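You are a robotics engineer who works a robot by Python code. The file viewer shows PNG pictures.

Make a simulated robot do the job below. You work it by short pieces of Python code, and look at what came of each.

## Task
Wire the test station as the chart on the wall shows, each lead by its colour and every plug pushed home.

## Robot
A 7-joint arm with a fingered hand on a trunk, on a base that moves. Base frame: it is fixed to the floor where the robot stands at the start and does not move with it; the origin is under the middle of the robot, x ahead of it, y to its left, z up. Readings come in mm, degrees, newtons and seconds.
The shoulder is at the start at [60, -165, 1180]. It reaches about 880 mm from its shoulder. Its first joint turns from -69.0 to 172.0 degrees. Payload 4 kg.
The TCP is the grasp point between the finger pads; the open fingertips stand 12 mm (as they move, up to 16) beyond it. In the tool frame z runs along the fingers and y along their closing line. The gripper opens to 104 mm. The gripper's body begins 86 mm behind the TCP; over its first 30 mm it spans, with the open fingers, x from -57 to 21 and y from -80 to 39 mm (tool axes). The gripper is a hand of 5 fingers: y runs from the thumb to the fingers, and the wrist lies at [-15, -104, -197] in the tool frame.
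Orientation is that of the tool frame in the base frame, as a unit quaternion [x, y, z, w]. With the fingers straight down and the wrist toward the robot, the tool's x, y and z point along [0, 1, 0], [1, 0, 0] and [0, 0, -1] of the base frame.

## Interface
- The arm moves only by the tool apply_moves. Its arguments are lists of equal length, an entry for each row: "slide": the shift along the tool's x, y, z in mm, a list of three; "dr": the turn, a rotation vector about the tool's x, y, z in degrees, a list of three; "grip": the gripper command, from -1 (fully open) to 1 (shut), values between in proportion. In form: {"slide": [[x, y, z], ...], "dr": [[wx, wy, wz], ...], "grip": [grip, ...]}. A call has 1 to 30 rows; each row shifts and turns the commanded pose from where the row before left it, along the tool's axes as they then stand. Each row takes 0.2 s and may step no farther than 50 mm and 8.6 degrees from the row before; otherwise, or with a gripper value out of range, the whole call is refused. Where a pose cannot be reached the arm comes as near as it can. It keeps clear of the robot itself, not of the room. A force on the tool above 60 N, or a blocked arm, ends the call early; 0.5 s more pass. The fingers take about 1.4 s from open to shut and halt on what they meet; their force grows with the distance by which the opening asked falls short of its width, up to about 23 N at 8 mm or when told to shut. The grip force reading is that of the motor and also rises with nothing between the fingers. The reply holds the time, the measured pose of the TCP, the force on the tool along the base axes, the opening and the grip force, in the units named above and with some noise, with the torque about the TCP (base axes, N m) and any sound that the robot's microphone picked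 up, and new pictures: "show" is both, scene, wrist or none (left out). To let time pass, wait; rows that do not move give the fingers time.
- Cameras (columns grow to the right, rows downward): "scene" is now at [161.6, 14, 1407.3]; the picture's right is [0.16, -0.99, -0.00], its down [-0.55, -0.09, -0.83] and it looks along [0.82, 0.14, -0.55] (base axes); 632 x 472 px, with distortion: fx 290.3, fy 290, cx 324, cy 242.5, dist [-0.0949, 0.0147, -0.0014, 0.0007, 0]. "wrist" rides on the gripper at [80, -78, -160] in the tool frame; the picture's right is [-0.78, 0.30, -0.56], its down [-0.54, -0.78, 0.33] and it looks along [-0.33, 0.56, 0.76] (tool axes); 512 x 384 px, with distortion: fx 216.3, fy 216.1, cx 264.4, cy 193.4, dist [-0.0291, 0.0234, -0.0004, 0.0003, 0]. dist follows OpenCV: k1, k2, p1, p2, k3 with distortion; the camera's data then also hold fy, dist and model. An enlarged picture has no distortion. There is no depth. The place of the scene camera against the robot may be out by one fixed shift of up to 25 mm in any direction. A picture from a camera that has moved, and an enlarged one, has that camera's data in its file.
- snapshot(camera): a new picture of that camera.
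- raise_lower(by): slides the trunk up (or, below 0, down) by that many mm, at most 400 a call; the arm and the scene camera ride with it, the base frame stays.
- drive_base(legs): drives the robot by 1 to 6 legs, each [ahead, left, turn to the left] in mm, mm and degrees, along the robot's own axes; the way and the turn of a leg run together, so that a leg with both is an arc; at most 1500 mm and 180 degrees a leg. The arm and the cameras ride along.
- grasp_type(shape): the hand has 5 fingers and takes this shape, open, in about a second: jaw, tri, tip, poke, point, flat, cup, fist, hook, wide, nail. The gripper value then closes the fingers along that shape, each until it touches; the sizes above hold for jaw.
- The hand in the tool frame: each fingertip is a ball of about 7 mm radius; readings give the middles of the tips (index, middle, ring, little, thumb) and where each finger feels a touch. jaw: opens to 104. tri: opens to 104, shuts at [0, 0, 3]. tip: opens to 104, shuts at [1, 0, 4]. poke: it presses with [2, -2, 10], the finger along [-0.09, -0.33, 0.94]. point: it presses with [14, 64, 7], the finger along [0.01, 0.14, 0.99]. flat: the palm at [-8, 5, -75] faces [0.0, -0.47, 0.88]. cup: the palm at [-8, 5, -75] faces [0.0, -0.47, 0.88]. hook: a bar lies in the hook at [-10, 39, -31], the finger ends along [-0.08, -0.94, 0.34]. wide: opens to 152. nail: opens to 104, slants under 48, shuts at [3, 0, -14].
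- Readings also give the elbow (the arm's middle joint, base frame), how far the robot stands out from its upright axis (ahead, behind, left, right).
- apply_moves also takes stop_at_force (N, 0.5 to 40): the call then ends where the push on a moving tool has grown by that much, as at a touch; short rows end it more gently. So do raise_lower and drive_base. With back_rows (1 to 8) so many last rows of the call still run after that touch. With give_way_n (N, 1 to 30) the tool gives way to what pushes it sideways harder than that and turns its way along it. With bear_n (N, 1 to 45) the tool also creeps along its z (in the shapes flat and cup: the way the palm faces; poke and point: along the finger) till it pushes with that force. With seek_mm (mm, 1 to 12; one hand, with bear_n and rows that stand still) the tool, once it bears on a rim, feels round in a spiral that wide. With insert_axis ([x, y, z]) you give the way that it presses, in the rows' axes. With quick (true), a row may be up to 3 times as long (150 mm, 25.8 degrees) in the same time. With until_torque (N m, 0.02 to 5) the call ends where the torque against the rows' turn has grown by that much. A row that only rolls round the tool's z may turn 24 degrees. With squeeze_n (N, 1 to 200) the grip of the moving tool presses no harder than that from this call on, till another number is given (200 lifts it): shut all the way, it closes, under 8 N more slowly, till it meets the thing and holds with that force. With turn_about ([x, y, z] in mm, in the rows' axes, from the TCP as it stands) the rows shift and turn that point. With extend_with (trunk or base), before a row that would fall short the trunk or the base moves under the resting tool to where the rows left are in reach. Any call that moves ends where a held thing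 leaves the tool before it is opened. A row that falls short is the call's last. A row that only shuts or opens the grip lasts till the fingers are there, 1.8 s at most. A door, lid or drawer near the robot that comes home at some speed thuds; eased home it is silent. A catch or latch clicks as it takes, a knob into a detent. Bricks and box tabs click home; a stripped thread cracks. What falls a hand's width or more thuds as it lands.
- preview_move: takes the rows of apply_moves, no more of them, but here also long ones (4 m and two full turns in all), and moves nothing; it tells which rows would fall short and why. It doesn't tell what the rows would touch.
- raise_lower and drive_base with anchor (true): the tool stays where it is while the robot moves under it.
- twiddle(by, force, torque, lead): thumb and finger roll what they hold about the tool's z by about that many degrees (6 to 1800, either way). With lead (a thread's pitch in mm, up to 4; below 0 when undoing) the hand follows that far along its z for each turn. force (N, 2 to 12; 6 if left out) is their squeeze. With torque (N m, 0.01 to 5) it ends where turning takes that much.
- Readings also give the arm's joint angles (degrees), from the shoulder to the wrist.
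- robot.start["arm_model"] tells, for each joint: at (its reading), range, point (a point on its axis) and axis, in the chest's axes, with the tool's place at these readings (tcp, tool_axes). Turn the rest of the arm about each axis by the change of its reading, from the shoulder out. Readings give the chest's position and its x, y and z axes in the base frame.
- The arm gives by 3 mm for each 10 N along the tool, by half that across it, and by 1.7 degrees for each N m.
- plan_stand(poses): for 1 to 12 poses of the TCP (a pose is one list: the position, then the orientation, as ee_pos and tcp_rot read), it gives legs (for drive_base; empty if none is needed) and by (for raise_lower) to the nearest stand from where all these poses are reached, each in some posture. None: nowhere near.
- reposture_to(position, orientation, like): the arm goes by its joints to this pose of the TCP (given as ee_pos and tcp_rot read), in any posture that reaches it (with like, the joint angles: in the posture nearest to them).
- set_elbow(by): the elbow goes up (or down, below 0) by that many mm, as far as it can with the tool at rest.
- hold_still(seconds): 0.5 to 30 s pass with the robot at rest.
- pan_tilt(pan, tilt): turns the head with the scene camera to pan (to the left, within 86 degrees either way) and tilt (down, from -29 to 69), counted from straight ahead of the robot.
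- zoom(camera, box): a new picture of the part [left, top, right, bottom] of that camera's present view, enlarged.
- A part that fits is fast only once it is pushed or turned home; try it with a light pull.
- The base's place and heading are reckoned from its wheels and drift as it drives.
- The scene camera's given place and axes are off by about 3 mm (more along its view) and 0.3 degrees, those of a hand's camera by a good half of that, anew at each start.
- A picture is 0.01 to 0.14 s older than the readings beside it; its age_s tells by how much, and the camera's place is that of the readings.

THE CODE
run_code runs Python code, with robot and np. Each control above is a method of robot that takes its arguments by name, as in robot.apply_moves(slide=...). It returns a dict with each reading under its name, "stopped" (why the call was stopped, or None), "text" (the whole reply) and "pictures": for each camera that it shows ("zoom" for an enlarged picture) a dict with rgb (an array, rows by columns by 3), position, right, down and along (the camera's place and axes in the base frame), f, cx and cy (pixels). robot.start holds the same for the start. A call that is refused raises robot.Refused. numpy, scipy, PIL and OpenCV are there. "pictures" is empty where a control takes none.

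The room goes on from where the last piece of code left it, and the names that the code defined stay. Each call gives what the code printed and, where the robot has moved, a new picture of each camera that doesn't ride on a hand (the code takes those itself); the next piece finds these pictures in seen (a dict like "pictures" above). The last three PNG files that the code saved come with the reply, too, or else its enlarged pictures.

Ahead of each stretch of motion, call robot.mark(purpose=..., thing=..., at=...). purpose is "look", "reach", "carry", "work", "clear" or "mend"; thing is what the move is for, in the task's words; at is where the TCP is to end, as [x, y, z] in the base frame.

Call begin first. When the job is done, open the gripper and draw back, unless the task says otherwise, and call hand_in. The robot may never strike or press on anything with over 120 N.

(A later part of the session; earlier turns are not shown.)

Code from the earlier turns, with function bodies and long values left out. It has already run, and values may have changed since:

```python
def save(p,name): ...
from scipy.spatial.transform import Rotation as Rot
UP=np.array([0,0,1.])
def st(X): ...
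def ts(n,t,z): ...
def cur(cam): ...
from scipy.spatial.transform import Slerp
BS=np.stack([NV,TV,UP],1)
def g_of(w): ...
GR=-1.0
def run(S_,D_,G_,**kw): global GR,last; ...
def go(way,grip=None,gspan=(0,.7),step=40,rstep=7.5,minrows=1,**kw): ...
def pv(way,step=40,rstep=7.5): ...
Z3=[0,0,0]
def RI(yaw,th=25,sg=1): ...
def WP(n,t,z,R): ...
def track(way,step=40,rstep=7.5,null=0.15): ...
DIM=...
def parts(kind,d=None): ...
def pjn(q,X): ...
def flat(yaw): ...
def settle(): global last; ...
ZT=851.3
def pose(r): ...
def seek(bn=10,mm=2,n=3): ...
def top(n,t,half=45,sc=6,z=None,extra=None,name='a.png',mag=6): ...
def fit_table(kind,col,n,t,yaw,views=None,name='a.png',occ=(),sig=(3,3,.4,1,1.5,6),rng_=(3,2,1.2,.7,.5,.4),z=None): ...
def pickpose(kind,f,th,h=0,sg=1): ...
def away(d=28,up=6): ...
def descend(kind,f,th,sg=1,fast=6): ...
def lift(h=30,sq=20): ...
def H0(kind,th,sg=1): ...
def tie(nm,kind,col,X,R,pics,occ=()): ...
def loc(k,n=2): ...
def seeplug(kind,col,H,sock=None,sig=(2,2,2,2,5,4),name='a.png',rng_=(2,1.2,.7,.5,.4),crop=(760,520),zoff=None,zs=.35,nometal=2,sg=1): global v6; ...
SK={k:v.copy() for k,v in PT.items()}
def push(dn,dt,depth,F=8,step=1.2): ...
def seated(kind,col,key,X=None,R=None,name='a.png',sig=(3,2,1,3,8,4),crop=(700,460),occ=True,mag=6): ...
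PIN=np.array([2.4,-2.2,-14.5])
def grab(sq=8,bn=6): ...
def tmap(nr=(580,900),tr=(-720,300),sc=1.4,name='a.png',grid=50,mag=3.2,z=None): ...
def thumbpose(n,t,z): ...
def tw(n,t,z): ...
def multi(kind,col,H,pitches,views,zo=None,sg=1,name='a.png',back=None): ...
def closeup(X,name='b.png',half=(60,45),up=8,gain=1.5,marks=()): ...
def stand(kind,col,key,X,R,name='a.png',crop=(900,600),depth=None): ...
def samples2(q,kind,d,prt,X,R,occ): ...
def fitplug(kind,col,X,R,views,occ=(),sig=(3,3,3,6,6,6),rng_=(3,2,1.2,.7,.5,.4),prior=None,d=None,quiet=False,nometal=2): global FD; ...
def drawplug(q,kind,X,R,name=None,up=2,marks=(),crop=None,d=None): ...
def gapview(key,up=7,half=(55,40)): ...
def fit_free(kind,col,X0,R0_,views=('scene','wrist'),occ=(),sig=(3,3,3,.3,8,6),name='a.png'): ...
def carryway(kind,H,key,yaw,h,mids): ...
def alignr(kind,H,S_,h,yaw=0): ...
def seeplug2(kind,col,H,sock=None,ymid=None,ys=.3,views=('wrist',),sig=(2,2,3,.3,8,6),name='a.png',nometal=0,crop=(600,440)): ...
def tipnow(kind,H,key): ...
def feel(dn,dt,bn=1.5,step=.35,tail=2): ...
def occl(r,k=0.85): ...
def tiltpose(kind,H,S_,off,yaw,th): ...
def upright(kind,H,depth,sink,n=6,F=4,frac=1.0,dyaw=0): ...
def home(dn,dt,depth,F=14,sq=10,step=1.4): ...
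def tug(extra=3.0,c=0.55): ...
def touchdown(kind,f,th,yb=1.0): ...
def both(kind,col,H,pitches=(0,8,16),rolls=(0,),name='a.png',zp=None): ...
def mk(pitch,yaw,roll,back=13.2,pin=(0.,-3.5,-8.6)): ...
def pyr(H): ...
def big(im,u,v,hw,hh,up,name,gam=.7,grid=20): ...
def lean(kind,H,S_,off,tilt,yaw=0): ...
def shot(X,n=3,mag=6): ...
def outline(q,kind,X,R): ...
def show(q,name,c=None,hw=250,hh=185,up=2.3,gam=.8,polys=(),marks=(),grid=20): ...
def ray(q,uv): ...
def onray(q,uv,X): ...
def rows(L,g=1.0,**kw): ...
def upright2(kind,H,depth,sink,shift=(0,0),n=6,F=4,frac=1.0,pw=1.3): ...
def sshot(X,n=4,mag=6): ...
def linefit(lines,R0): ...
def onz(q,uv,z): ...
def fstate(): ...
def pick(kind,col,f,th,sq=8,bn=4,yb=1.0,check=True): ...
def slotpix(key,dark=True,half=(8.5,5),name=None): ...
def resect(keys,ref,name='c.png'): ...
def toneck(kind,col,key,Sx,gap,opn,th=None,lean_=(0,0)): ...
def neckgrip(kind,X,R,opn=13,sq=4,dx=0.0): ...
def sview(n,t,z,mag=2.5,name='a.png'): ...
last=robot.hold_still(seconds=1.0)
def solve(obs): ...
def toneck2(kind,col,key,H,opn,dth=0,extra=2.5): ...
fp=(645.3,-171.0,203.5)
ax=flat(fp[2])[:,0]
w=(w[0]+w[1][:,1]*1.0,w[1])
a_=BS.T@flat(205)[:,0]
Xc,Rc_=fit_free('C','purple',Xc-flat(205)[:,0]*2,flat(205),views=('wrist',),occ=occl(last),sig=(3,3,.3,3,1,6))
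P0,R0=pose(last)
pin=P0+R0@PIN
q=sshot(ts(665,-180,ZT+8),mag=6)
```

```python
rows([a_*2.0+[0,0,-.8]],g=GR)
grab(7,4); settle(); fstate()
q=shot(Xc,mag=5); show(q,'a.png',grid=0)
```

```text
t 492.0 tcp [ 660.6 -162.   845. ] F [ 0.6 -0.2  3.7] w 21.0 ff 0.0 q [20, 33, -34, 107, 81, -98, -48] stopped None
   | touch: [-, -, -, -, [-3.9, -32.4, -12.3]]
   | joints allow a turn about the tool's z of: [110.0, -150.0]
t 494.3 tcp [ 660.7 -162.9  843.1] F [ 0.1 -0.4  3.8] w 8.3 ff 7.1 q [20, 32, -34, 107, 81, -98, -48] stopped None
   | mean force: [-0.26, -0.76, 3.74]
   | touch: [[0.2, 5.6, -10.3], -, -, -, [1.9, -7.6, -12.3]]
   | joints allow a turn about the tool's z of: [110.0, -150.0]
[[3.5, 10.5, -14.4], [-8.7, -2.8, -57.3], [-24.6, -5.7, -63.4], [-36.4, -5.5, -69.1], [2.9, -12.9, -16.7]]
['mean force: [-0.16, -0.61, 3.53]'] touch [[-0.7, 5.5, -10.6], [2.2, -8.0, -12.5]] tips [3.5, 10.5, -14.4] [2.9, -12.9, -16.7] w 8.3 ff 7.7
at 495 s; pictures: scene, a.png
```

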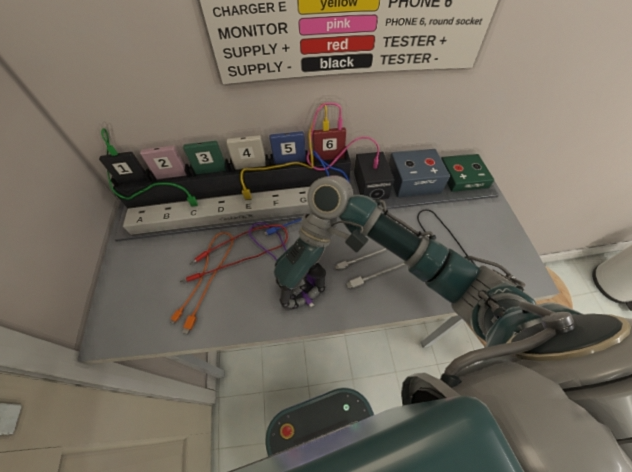

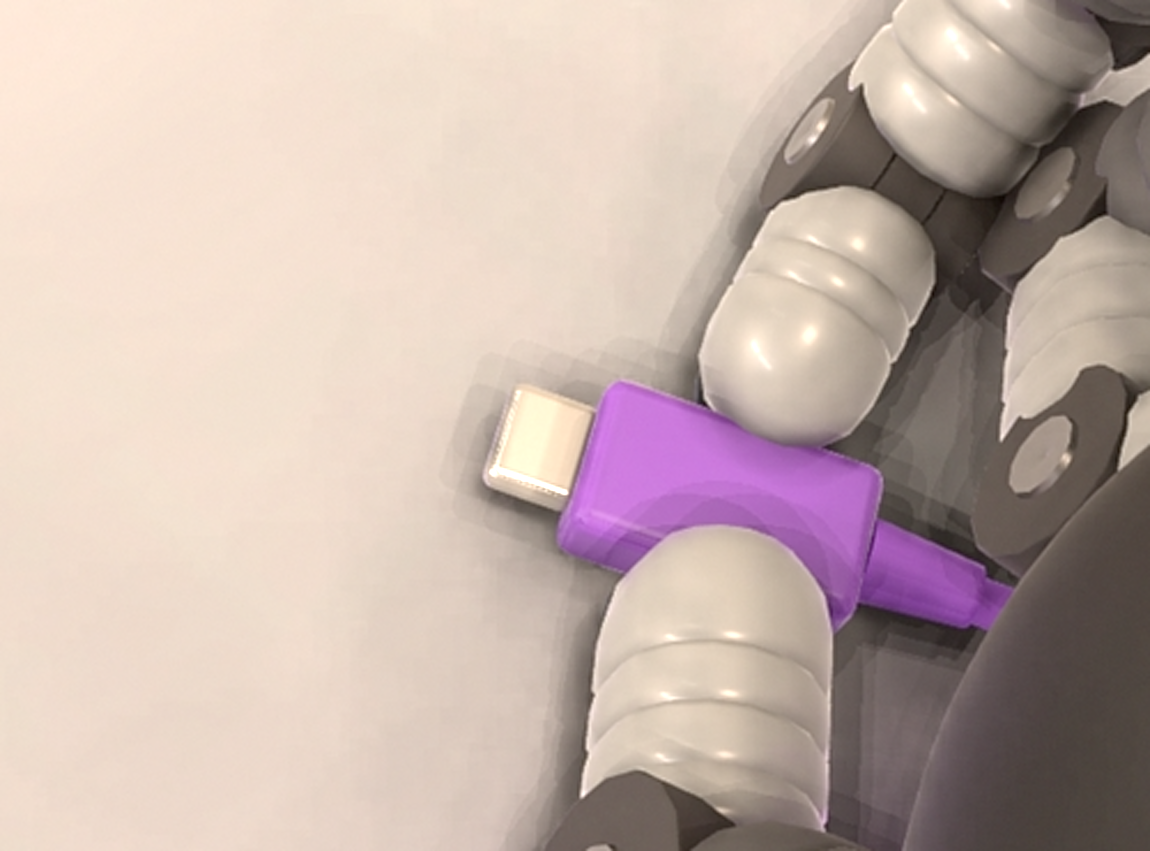

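```python
robot.mark(purpose='carry',thing='purple small plug to phone 3',at=(SK['P3']+UP*30).tolist())
rows([(0,0,5),(0,0,8),(1,1,10)],squeeze_n=7); settle(); fstate()
Hp=seeplug2('C','purple',H0('C',20),ys=0); print(pyr(Hp))
P0,R0=pose(last)
wl=lean('C',Hp,SK['P3'],(-2,0,20),10)
sl=Slerp([0,1],Rot.from_matrix([R0,wl[1]]))
way=[WP(700,-115,985,sl(.3).as_matrix()),WP(780,-55,1055,sl(.6).as_matrix()),WP(890,0,1075,sl(.9).as_matrix()),wl]
track(way); pv(way)
```

```text
t 495.9 tcp [ 660.3 -161.4  863.7] F [-0.7  0.  -0.6] w 8.1 ff 3.5 q [22, 33, -33, 109, 83, -100, -45] stopped None
   | touch: [[0.5, 5.5, -9.1], -, -, -, [-0.8, -7.6, -8.9]]
   | joints allow a turn about the tool's z of: [100.0, -150.0]
['mean force: [-0.02, -0.18, -0.04]'] touch [[0.4, 4.9, -8.9], [0.4, -7.6, -9.2]] tips [3.3, 9.8, -14.8] [3.2, -14.3, -15.0] w 8.1 ff 3.2
fit d [-1.  -0.4  3.1  0.1 -1.8 -0. ] n 115 med 0.89 px
in tool [11.7 -3.2 -3.3] at pinch [ 0.4 -3.2 -7.8] axis [53.2 -0.  21.3] tip in tool [17.6 -3.2 -0.9] | tip [ 646.5 -170.9  870.4] axis n,t deg [-52.5 -22.9] 
[21.8 -0.   0.1]
0 [ 660. -161.  864.] [ 26.  37. -39. 108.  87. -94. -45.] e0 0 wr [ 777. -226. 1043.] el [ 587. -478.  987.]
3 [ 695. -121.  958.] [ 42.  42. -47. 123.  82. -83. -31.] e0 0 wr [ 738. -206. 1160.] el [ 642. -491. 1048.]
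6 [ 775.  -61. 1037.] [ 59.  37. -55. 123.  66. -77. -23.] e0 0 wr [ 727. -162. 1230.] el [ 696. -453. 1099.]
9 [ 887.   -4. 1067.] [ 64.  30. -62. 113.  40. -66. -23.] e0 0 wr [ 757. -110. 1215.] el [ 717. -410. 1108.]
12 [ 978.   24. 1049.] [ 62.  24. -64.  96.  26. -51. -27.] e0 0 wr [ 818.  -81. 1166.] el [ 719. -377. 1093.]
12 rows: every row is in reach
fingertips at the last pose, as now bent (base frame): [[917.0, 303.0, 1055.0], [893.0, 283.0, 1085.0], [896.0, 281.0, 1104.0], [898.0, 281.0, 1117.0], [923.0, 280.0, 1055.0]]
at 497 s; pictures: scene, a.png
```

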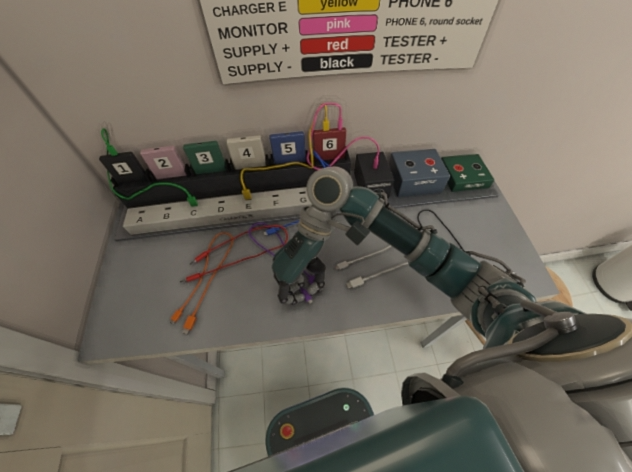

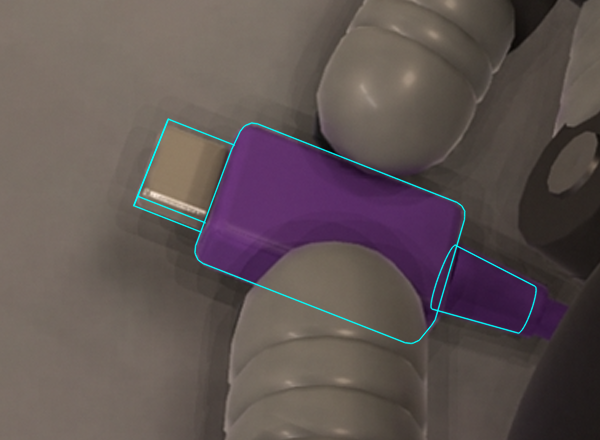

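```python
go(way[:2]+[WP(840,-25,1070,sl(.78).as_matrix())],step=26,rstep=6,squeeze_n=5); settle(); fstate()
sview(800,-110,900,mag=2.2,name='a.png')
save(cur('wrist'),'b.png')
```

```text
t 499.2 tcp [ 792.9  -50.1 1045.7] F [ 0.7 -0.4  1. ] w 0.1 ff 1.4 q [46, 23, -38, 123, 52, -93, -32] stopped stopped in row 12: the held thing left the tool; the commanded pose is now the measured one
   | joints allow a turn about the tool's z of: [130.0, -190.0]
   | heard: thud
   | stopped in row 12: the held thing left the tool; the commanded pose is now the measured one
   rows 13 err [-58.3 -27.8 -14.9] [-6.6 11.7  3.1]
['mean force: [0.01, -0.12, 0.21]'] touch [] tips [4.3, 4.6, -13.9] [2.0, -7.9, -16.1] w 0.1 ff 5.0
at 500 s; pictures: scene, a.png, b.png
```

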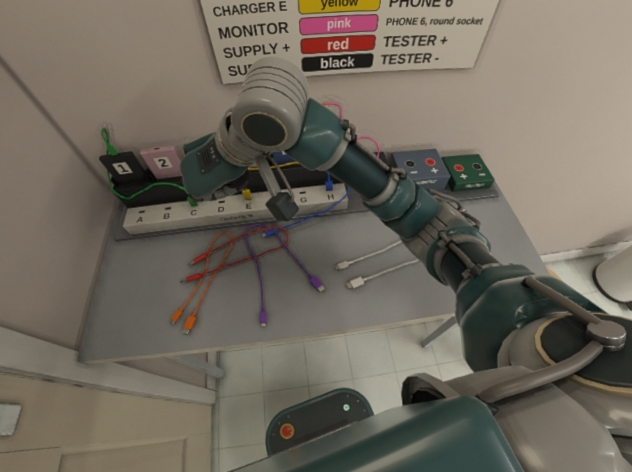

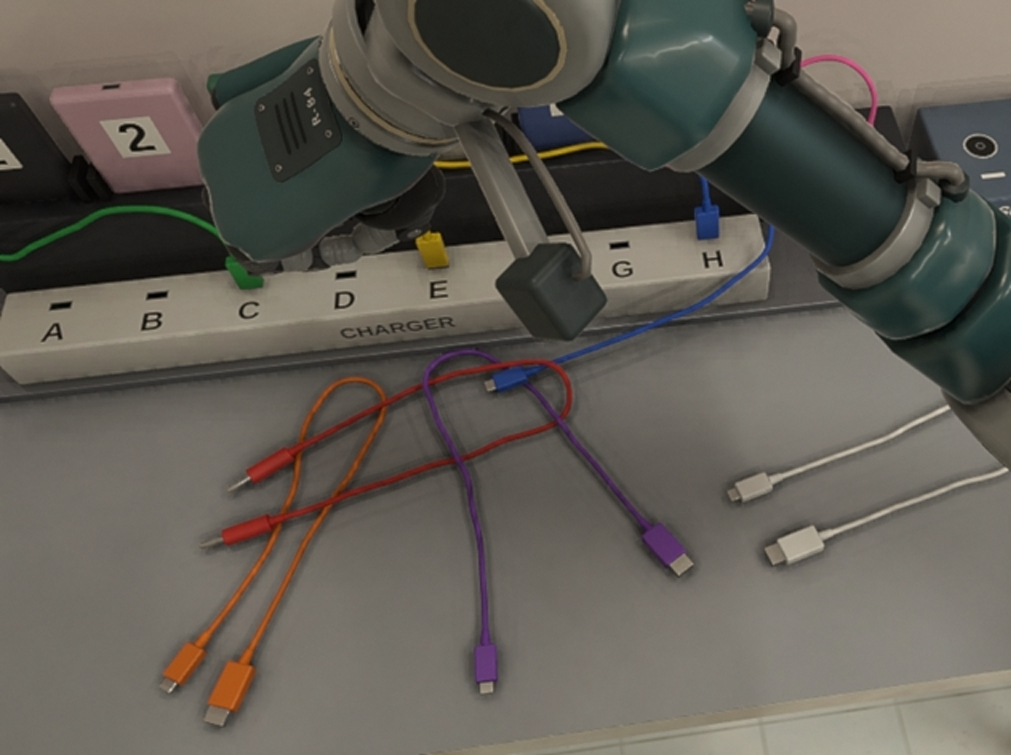

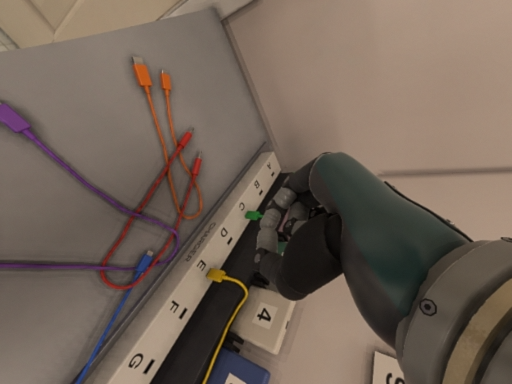

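```python
tmap(nr=(590,900),tr=(-300,200),sc=2.4,name='b.png',mag=4.5)
```

```text
at 500 s; pictures: b.png
```

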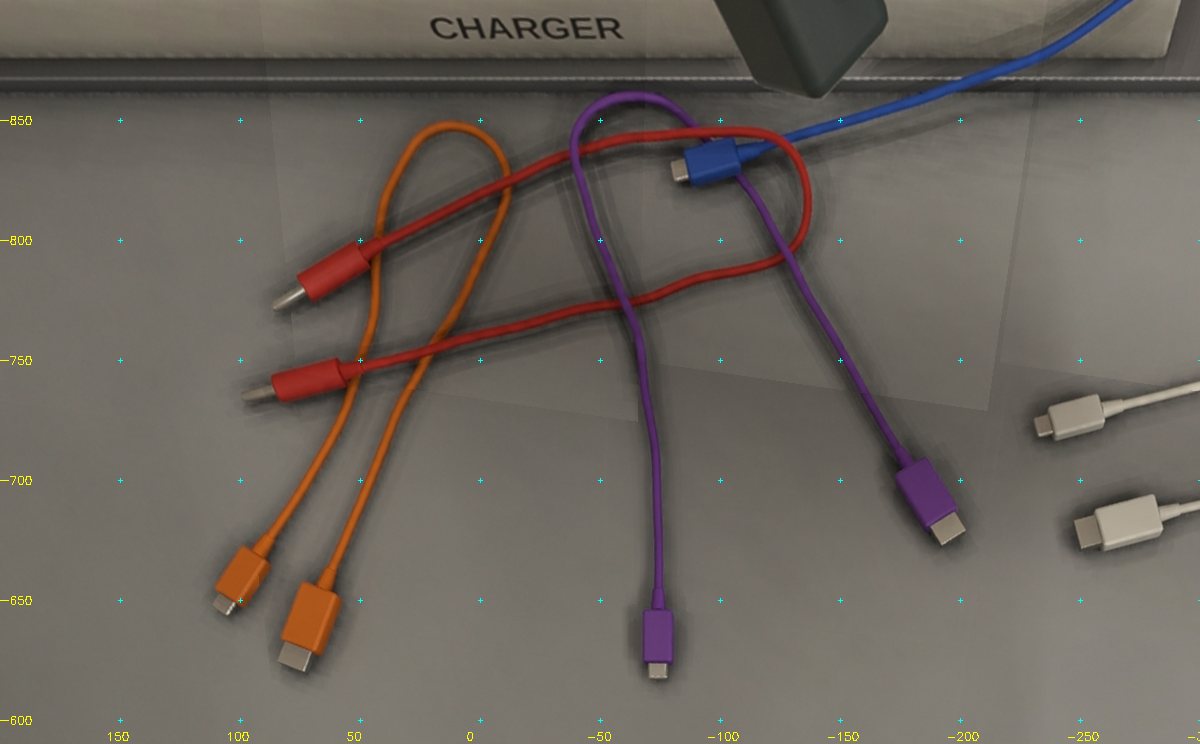

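```python
fp=fit_table('C','purple',624.5,-74,180,name='a.png')
P0,R0=pose(last)
wh=pickpose('C',fp,20,14)
way=[(ts(690,-65,940),Slerp([0,1],Rot.from_matrix([R0,wh[1]]))(.75).as_matrix()),wh]
pv(way)
robot.mark(purpose='mend',thing='pick up the fallen purple small plug',at=wh[0].tolist())
go(way,grip=g_of(21),gspan=(.1,.6),step=36); settle()
Xc,Rc_=fit_free('C','purple',ts(fp[0],fp[1],854.55),flat(fp[2]),views=('wrist',),occ=occl(last),sig=(3,3,.3,3,1,6),name='b.png')
P0,R0=pose(last); pin=P0+R0@PIN
print('pin in plug frame',Rc_.T@(pin-Xc))
```

```text
fit d [ 0.8 -0.2 -0.2 -1.  -1.5 -0.1] n 140 med 0.79 px
purple C [623.7 -73.8 854.3] yaw 179.9 pitch 1.5 roll -1.0
8 rows: every row is in reach
fingertips at the last pose, as now bent (base frame): [[630.0, 112.0, 873.0], [656.0, 111.0, 902.0], [674.0, 113.0, 904.0], [686.0, 116.0, 906.0], [636.0, 101.0, 874.0]]
t 501.8 tcp [634.1 -71.2 857.9] F [-0.1  0.2 -0.6] w 21.4 ff 0.0 q [16, 25, -35, 116, 66, -87, -20] stopped None
   | joints allow a turn about the tool's z of: [80.0, -180.0]
   rows 8 err [-0.4  0.4 -0.3] [-0.2  0.2  0.2]
fit d [-1.5 -0.2  0.2  7.   1.  -0.8] n 117 med 0.39 px
purple C [625.2 -73.6 854.7] yaw 179.2 pitch -1.1 roll 7.0
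pin in plug frame [-12.2   1.9  17.5]
at 502 s; pictures: scene, a.png, b.png
```

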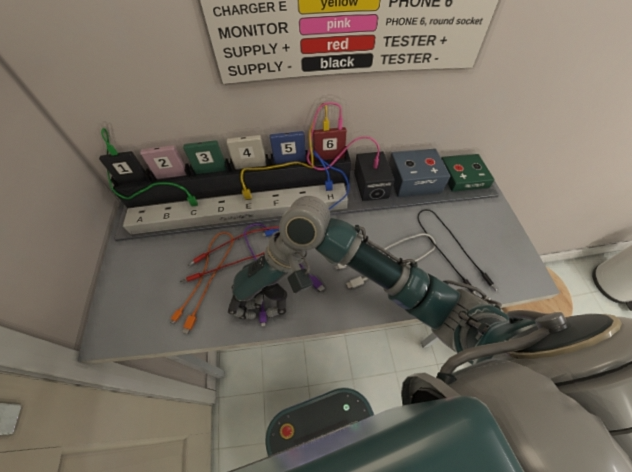

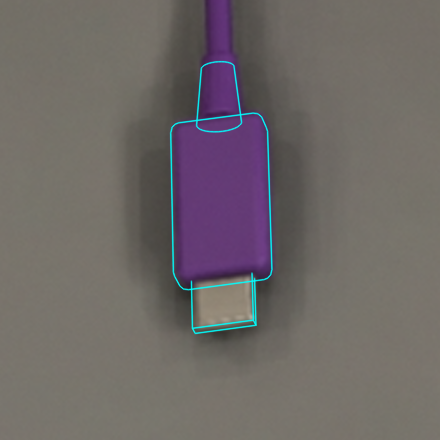

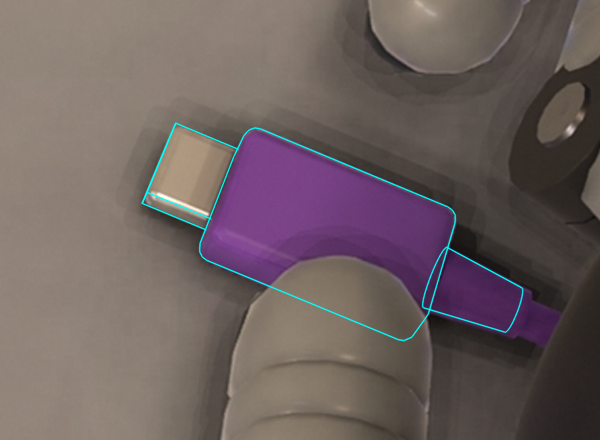

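```python
qw=shot(Xc-Rc_[:,0]*8); qs=sshot(Xc-Rc_[:,0]*8); oc=occl(last)
def medres(d):
    X0=ts(*st(Xc)[:2],ZT+d['H']/2)
    X,R=fitplug('C','purple',X0,flat(179.6),[qw],oc,sig=(3,3,.3,.3,.3,4),d=d,quiet=True,nometal=1)
    prt=parts('C',d); tot=[]
    for q,M,N,E,w,ID in FD:
        r=np.sum((pjn(q,M@R.T+X)-E)*N,1); tot+=list(np.minimum(np.abs(r[w>.3]),2.5))
    return np.mean(tot),X,R
d=dict(DIM['C']); best=medres(d)[0]; print(best)
for it in range(3):
    for k,stp in (('W',.3),('H',.3),('L',.3)):
        for sgn in (-1,1):
            d2=dict(d); d2[k]+=sgn*stp; m=medres(d2)[0]
            if m<best: best=m; d=d2; break
    print(d,best)
m,X,R=medres(d); old=DIM['C']; DIM['C']=d; drawplug(qw,'C',X,R,'a.png',crop=(900,600)); DIM['C']=old; print(st(X))
```

```text
0.7351608073160735
{'L': 22.0, 'W': 12.4, 'H': 6.5, 'l': 6.4, 'w': 8.0, 'h': 2.2} 0.6977241041503072
{'L': 22.0, 'W': 12.4, 'H': 6.5, 'l': 6.4, 'w': 8.0, 'h': 2.2} 0.6977241041503072
{'L': 22.0, 'W': 12.4, 'H': 6.5, 'l': 6.4, 'w': 8.0, 'h': 2.2} 0.6977241041503072
[625.2 -73.5 854.4]
at 502 s; pictures: a.png
```

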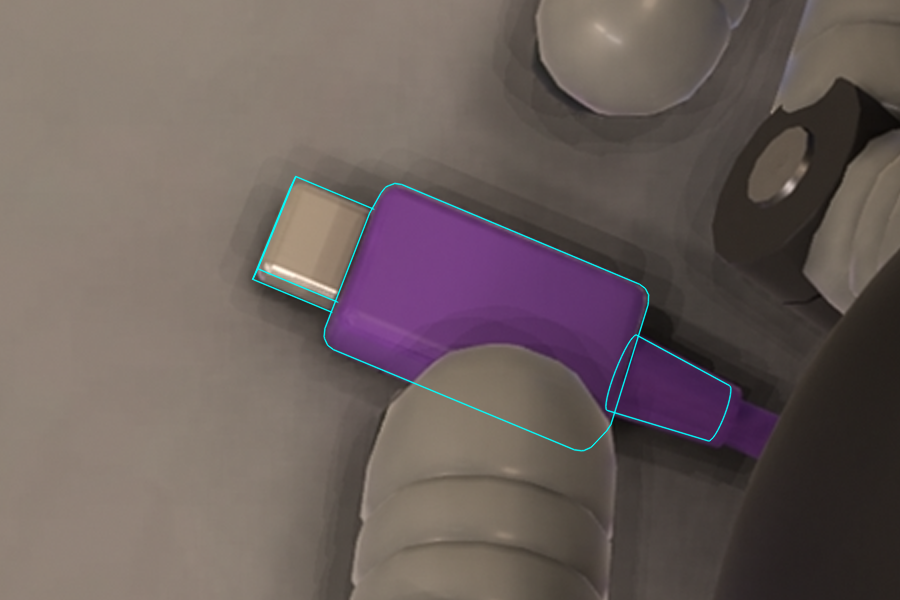

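```python
fp=(624.8,-73.6,179.6)
robot.mark(purpose='reach',thing='purple small plug',at=pickpose('C',fp,20)[0].tolist())
ok=pick('C','purple',fp,20,sq=7,bn=5)
q=shot(Xc,mag=5); show(q,'a.png',grid=0)
```

```text
t 502.9 tcp [636.  -71.2 849.2] F [ 0.   0.  -0.1] w 21.4 ff 0.1 q [15, 25, -36, 115, 65, -86, -21] stopped None
   | joints allow a turn about the tool's z of: [80.0, -180.0]
   rows 1 err [ 0.4 -0.7 -0.9] [-0.2  0.2  0.1]
t 504.8 tcp [635.6 -71.3 844.1] F [0.2 0.5 1.9] w 20.5 ff 0.0 q [14, 24, -35, 114, 64, -86, -22] stopped stopped in row 6: the force on the tool changed by as much as was asked; the commanded pose now lies on the row's line, as far along as the tool got
   | touch: [[-2.3, 17.4, -7.6], -, -, -, [-2.2, -20.8, -7.4]]
   | joints allow a turn about the tool's z of: [100.0, -170.0]
   | stopped in row 6: the force on the tool changed by as much as was asked; the commanded pose now lies on the row's line, as far along as the tool got
touch after descent [[-2.3, 17.4, -7.6], None, None, None, [-2.2, -20.8, -7.4]] pin z [638.3 -73.4 858.6]
t 506.3 tcp [635.6 -70.9 843.2] F [0.6 1.  4. ] w 8.5 ff 7.1 q [14, 24, -35, 114, 64, -86, -22] stopped None
   | mean force: [0.03, 0.52, 3.84]
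   | touch: [[-0.5, 7.4, -9.3], -, -, -, [1.5, -8.0, -12.1]]
   | joints allow a turn about the tool's z of: [90.0, -170.0]
[[2.9, 10.1, -13.6], [-8.1, -3.8, -52.9], [-23.8, -7.7, -60.5], [-36.2, -7.9, -67.3], [3.7, -12.6, -16.4]]
['mean force: [-0.2, 0.5, 3.85]'] touch [[-0.3, 7.4, -8.3], [2.2, -8.0, -12.5]] tips [3.8, 9.7, -14.4] [3.7, -12.6, -16.4] w 8.5 ff 6.9
at 507 s; pictures: scene, a.png
```

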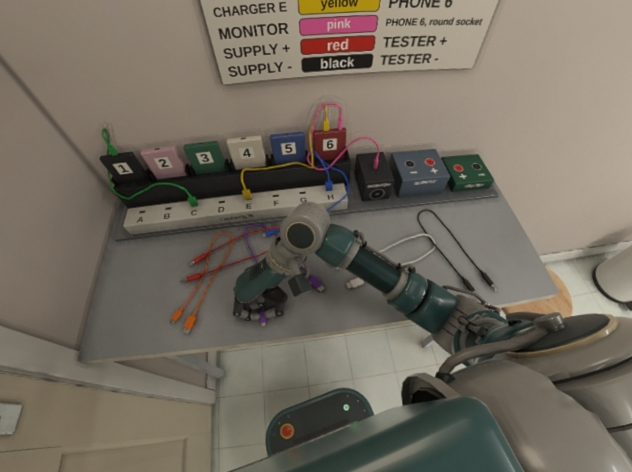

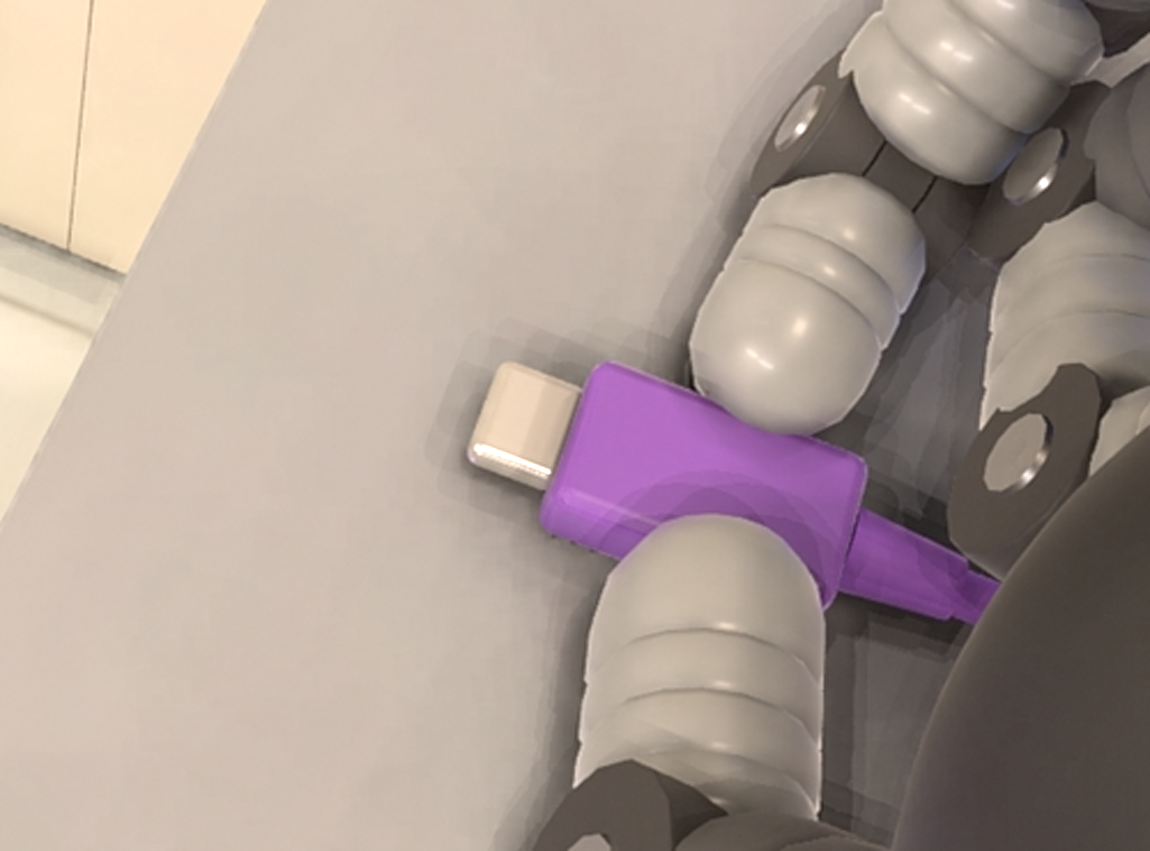

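```python
robot.mark(purpose='carry',thing='purple small plug to phone 3',at=(SK['P3']+UP*30).tolist())
rows([(0,0,4),(0,0,6),(0,0,8)]); settle(); fstate()
Hp=seeplug2('C','purple',H0('C',20),ys=0,crop=(900,600)); print(pyr(Hp))
```

```text
t 508.1 tcp [634.3 -71.3 860.3] F [-0.2  0.9 -0.3] w 8.3 ff 3.4 q [16, 24, -34, 116, 65, -88, -20] stopped None
   | touch: [[2.2, 5.7, -12.1], -, -, -, [2.4, -7.0, -13.5]]
   | joints allow a turn about the tool's z of: [80.0, -180.0]
['mean force: [-0.31, 0.16, 0.25]'] touch [[2.1, 5.2, -12.4], [1.8, -6.8, -13.6]] tips [3.1, 11.0, -13.3] [3.7, -12.6, -16.4] w 8.3 ff 2.8
fit d [ 0.1 -0.5  0.5  0.1 -5.7  1.1] n 101 med 0.66 px
in tool [13.5 -3.3 -5.4] at pinch [  1.9  -3.5 -11. ] axis [51.6  1.  24.9] tip in tool [19.3 -3.2 -2.6] | tip [617.2 -74.4 869.1] axis n,t deg [-57.    1.4] 
[25.8  1.   0.2]
at 509 s; pictures: scene, a.png
```

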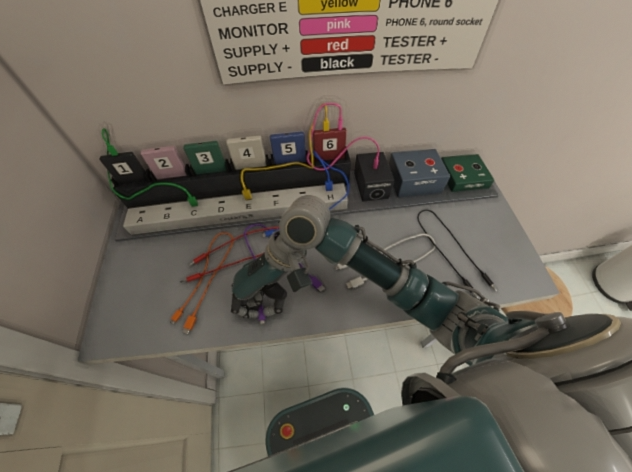

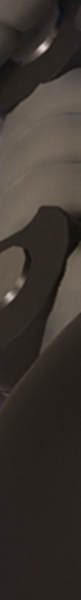

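```python
rows([(2,1,6),(3,1,8)],squeeze_n=6); settle(); fstate()
Hp=seeplug2('C','purple',Hp,ys=0); print(pyr(Hp))
```

```text
t 509.2 tcp [641.5 -69.4 872.9] F [-0.1  0.7 -0.3] w 8.3 ff 2.6 q [18, 24, -34, 117, 66, -89, -18] stopped None
   | touch: [[1.7, 4.6, -11.4], -, -, -, [2.0, -7.0, -12.9]]
   | joints allow a turn about the tool's z of: [80.0, -180.0]
['mean force: [0.23, -0.13, 0.1]'] touch [[0.7, 5.6, -11.8], [1.4, -7.1, -13.0]] tips [3.1, 11.0, -13.3] [3.7, -12.6, -16.4] w 8.3 ff 3.3
fit d [ 0.1  0.3  0.7  0.1  1.  -0. ] n 105 med 0.48 px
in tool [13.3 -3.  -4.7] at pinch [  1.1  -3.2 -10.4] axis [52.  1. 24.] tip in tool [19.1 -2.9 -2.1] | tip [624.  -72.2 881.2] axis n,t deg [-57.1   1.4] 
[24.8  1.   0.3]
at 510 s; pictures: scene, a.png
```

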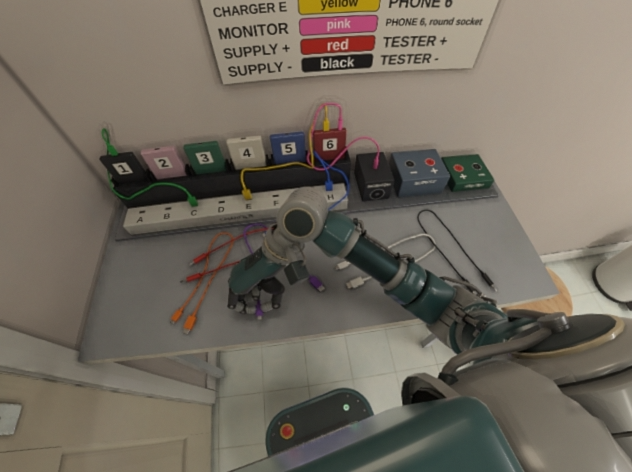

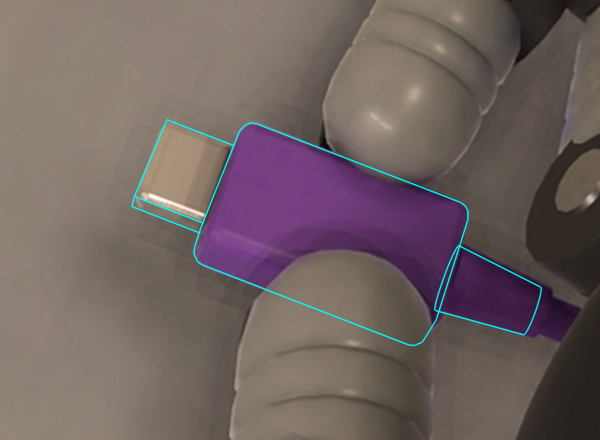

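```python
P0,R0=pose(last)
wl=lean('C',Hp,SK['P3'],(-2,0,20),6)
sl=Slerp([0,1],Rot.from_matrix([R0,wl[1]]))
way=[WP(675,-60,945,sl(.25).as_matrix()),WP(735,-38,1010,sl(.55).as_matrix())]
go(way,step=22,rstep=5); settle(); fstate()
Hp=seeplug2('C','purple',Hp,ys=0); print(pyr(Hp))
save(cur('wrist'),'b.png')
```

```text
t 512.0 tcp [742.2 -37.1 998.5] F [ 0.6 -0.2  0.4] w 8.3 ff 2.4 q [36, 21, -41, 130, 40, -92, -20] stopped None
   | touch: [[0.6, 5.3, -9.3], -, -, -, [0.1, -8.1, -8.5]]
   | joints allow a turn about the tool's z of: [110.0, -210.0]
   rows 9 err [-0.8 -1.2  0.8] [ 0.2 -0.  -0.2]
['mean force: [-0.06, 0.1, -0.14]'] touch [[0.4, 5.1, -9.1], [0.9, -7.9, -9.1]] tips [3.1, 11.0, -13.3] [3.7, -12.6, -16.4] w 8.3 ff 3.0
fit d [ 0.2  0.6 -3.2  0.  23.3  1. ] n 105 med 0.44 px
in tool [14.8 -2.4 -7.5] at pinch [ 0.7 -2.9 -7.9] axis [57.2  2.   1.5] tip in tool [21.2 -2.1 -7.4] | tip [719.6 -39.3 996.5] axis n,t deg [-51.9   1.9] 
[ 1.5  2.  -0.3]
at 513 s; pictures: scene, a.png, b.png
```

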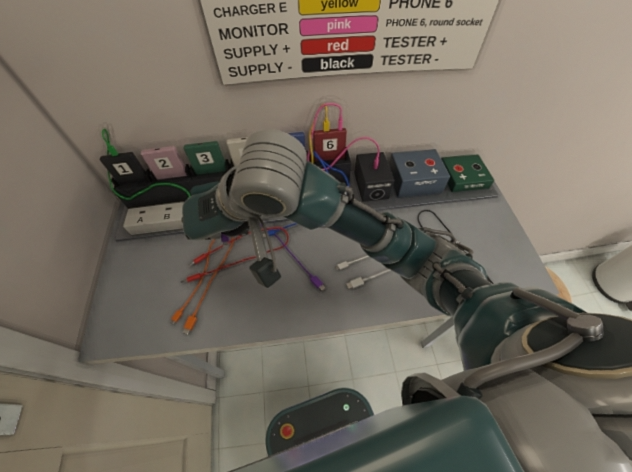

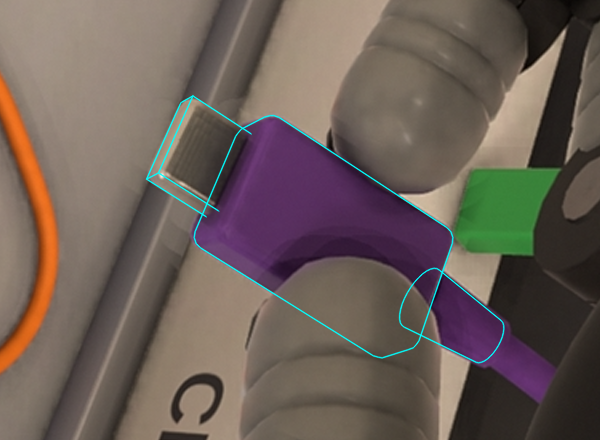

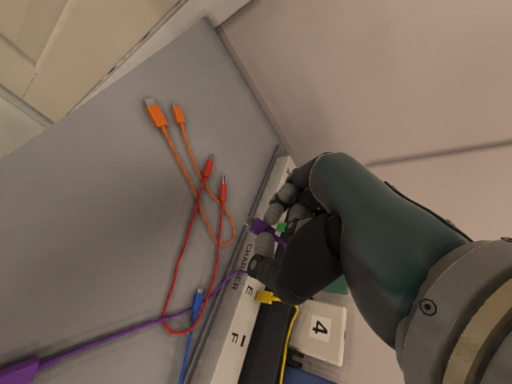

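```python
P0,R0=pose(last); A_=BS.T@R0; print('hand pitch',np.degrees(np.arcsin(-A_[2,2])))
way=[WP(780,45,1018,RI(22,58))]
pv(way)
go(way,step=22,rstep=5); fstate()
Hp=seeplug2('C','purple',Hp,ys=0); print(pyr(Hp))
save(cur('wrist'),'b.png')
```

```text
hand pitch 66.46143657191497
4 rows: every row is in reach
fingertips at the last pose, as now bent (base frame): [[729.0, 272.0, 1017.0], [728.0, 254.0, 1058.0], [737.0, 257.0, 1074.0], [743.0, 260.0, 1085.0], [742.0, 252.0, 1020.0]]
t 514.6 tcp [ 787.2   50.  1007.6] F [-0.4  0.4 -0.3] w 8.3 ff 3.1 q [45, 15, -46, 112, 50, -78, -45] stopped None
   | touch: [[2.1, 4.4, -8.8], -, -, -, [1.7, -7.2, -7.5]]
   | joints allow a turn about the tool's z of: [90.0, -190.0]
   rows 6 err [-1.  -0.7  0.6] [ 0.   0.1 -0.1]
[] touch [[2.1, 4.4, -8.8], [1.7, -7.2, -7.5]] tips [4.2, 10.4, -13.6] [3.1, -13.8, -14.8] w 8.3 ff 3.1
fit d [ 0.6 -1.4 -4.5 -0.1 17.3 -0.1] n 80 med 0.33 px
in tool [ 15.6  -3.7 -12. ] at pinch [ 1.9 -4.2 -8.1] axis [ 55.1   1.7 -15.6] tip in tool [ 21.7  -3.5 -13.7] | tip [ 764.7   37.2 1007.7] axis n,t deg [-51.7 -18.9] 
[-15.8   1.7  -0.9]
at 515 s; pictures: scene, a.png, b.png
```

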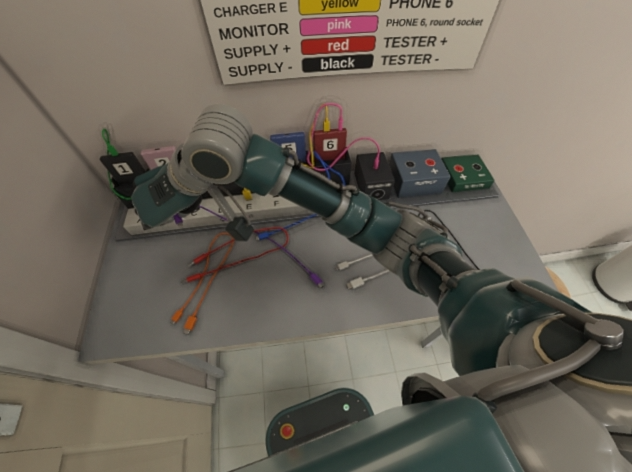

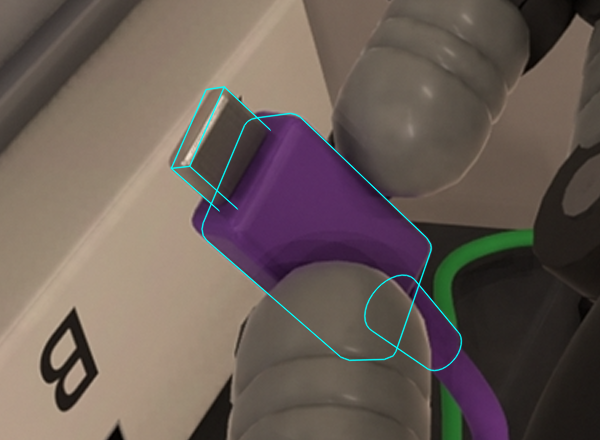

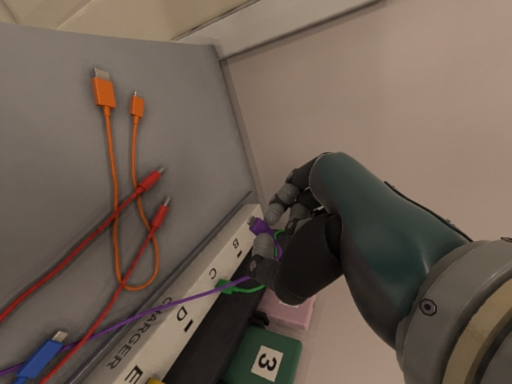

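```python
way=[WP(822,110,975,RI(-20,66)),WP(832,152,905,RI(-50,73)),WP(826,166,868,RI(-55,74))]
track(way); pv(way)
robot.mark(purpose='mend',thing='lay purple small plug down clear of the red lead',at=way[-1][0].tolist())
go(way,step=24,rstep=6); fstate()
sview(800,40,860,mag=2.6,name='a.png'); save(cur('wrist'),'b.png')
```

```text
0 [ 787.   50. 1008.] [ 46.  17. -48. 112.  52. -76. -44.] e0 0 wr [ 741.  -81. 1183.] el [ 675. -346. 1015.]
3 [814.  80. 992.] [ 51.  12. -55. 105.  37. -76. -20.] e0 0 wr [ 737.  -29. 1171.] el [ 688. -312. 1029.]
6 [832. 114. 958.] [ 53.   3. -62.  93.  22. -80.   7.] e0 0 wr [ 731.   42. 1144.] el [ 689. -257. 1038.]
9 [837. 145. 901.] [ 54.  -6. -68.  76.  13. -82.  33.] e0 0 wr [ 729.  107. 1093.] el [ 674. -205. 1040.]
11 [831. 162. 855.] [ 53. -11. -73.  66.  10. -78.  44.] e0 0 wr [ 723.  135. 1048.] el [ 661. -180. 1039.]
11 rows: every row is in reach
fingertips at the last pose, as now bent (base frame): [[754.0, 402.0, 868.0], [747.0, 391.0, 910.0], [756.0, 380.0, 922.0], [762.0, 374.0, 930.0], [740.0, 383.0, 869.0]]
t 518.7 tcp [833.2 162.4 856.3] F [-0.  -0.1  0.2] w 6.8 ff 2.7 q [56, -10, -76, 66, 14, -78, 46] stopped None
   | touch: [[-0.5, 5.5, -6.4], -, -, -, [-0.8, -8.1, -7.1]]
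   | joints allow a turn about the tool's z of: [40.0, -90.0]
   rows 14 err [1.8 0.3 1.5] [ 0.1 -0.3  0.1]
[] touch [[-0.5, 5.5, -6.4], [-0.8, -8.1, -7.1]] tips [2.6, 9.5, -12.6] [4.0, -13.1, -15.3] w 6.8 ff 2.7
at 519 s; pictures: scene, a.png, b.png
```

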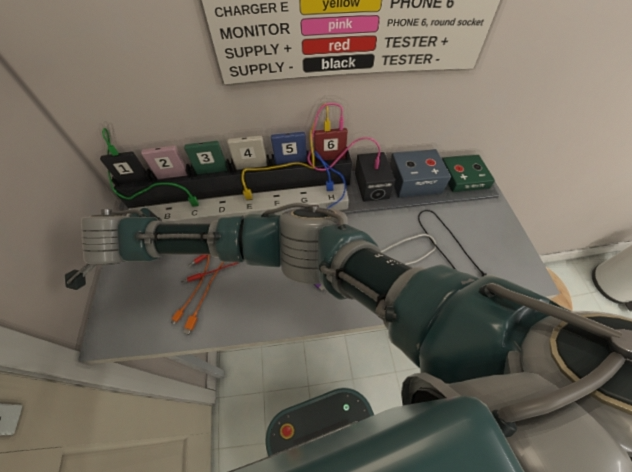

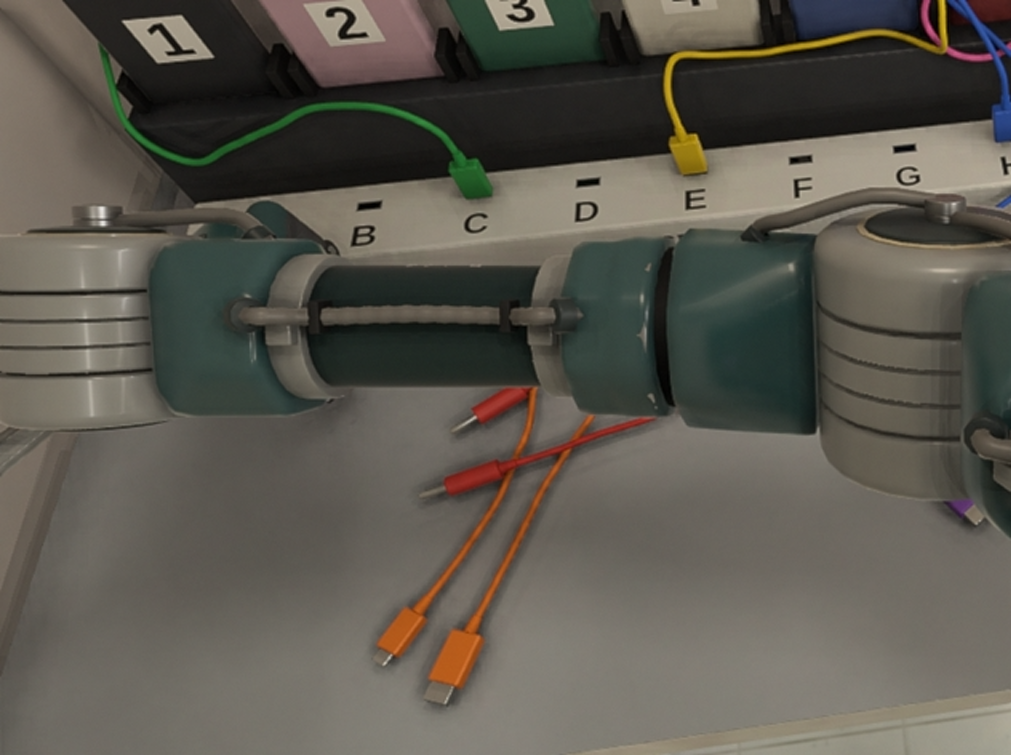

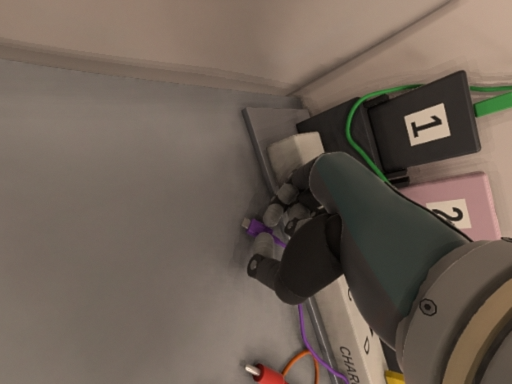

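```python
rows([(0,0,-3)]*3,stop_at_force=1.5)
P0,R0=pose(last)
robot.mark(purpose='clear',thing='purple small plug',at=(P0+UP*20).tolist())
run([Z3],[Z3],[g_of(20)])
q=shot(P0,mag=3); show(q,'b.png',grid=0)
tmap(nr=(590,900),tr=(-700,-200),sc=2.4,name='a.png',mag=4.5)
```

```text
t 520.1 tcp [833.3 162.5 848.7] F [ 0.1 -0.   1.3] w 7.2 ff 3.4 q [58, -9, -80, 66, 16, -77, 49] stopped stopped in row 3: the force on the tool changed by as much as was asked; the commanded pose now lies on the row's line, as far along as the tool got
   | touch: [[0.7, 4.1, -9.3], -, -, -, [1.6, -8.2, -7.6]]
   | joints allow a turn about the tool's z of: [40.0, -90.0]
   | stopped in row 3: the force on the tool changed by as much as was asked; the commanded pose now lies on the row's line, as far along as the tool got
t 521.6 tcp [833.  162.7 848.3] F [-1.2 -0.4 -0.5] w 19.2 ff 0.0 q [58, -9, -80, 66, 16, -77, 49] stopped None
   | mean force: [0.0, 0.0, 0.35]
   | touch: [[-1.8, 53.9, -37.3], -, -, -, -]
   | joints allow a turn about the tool's z of: [40.0, -90.0]
at 522 s; pictures: scene, b.png, a.png
```

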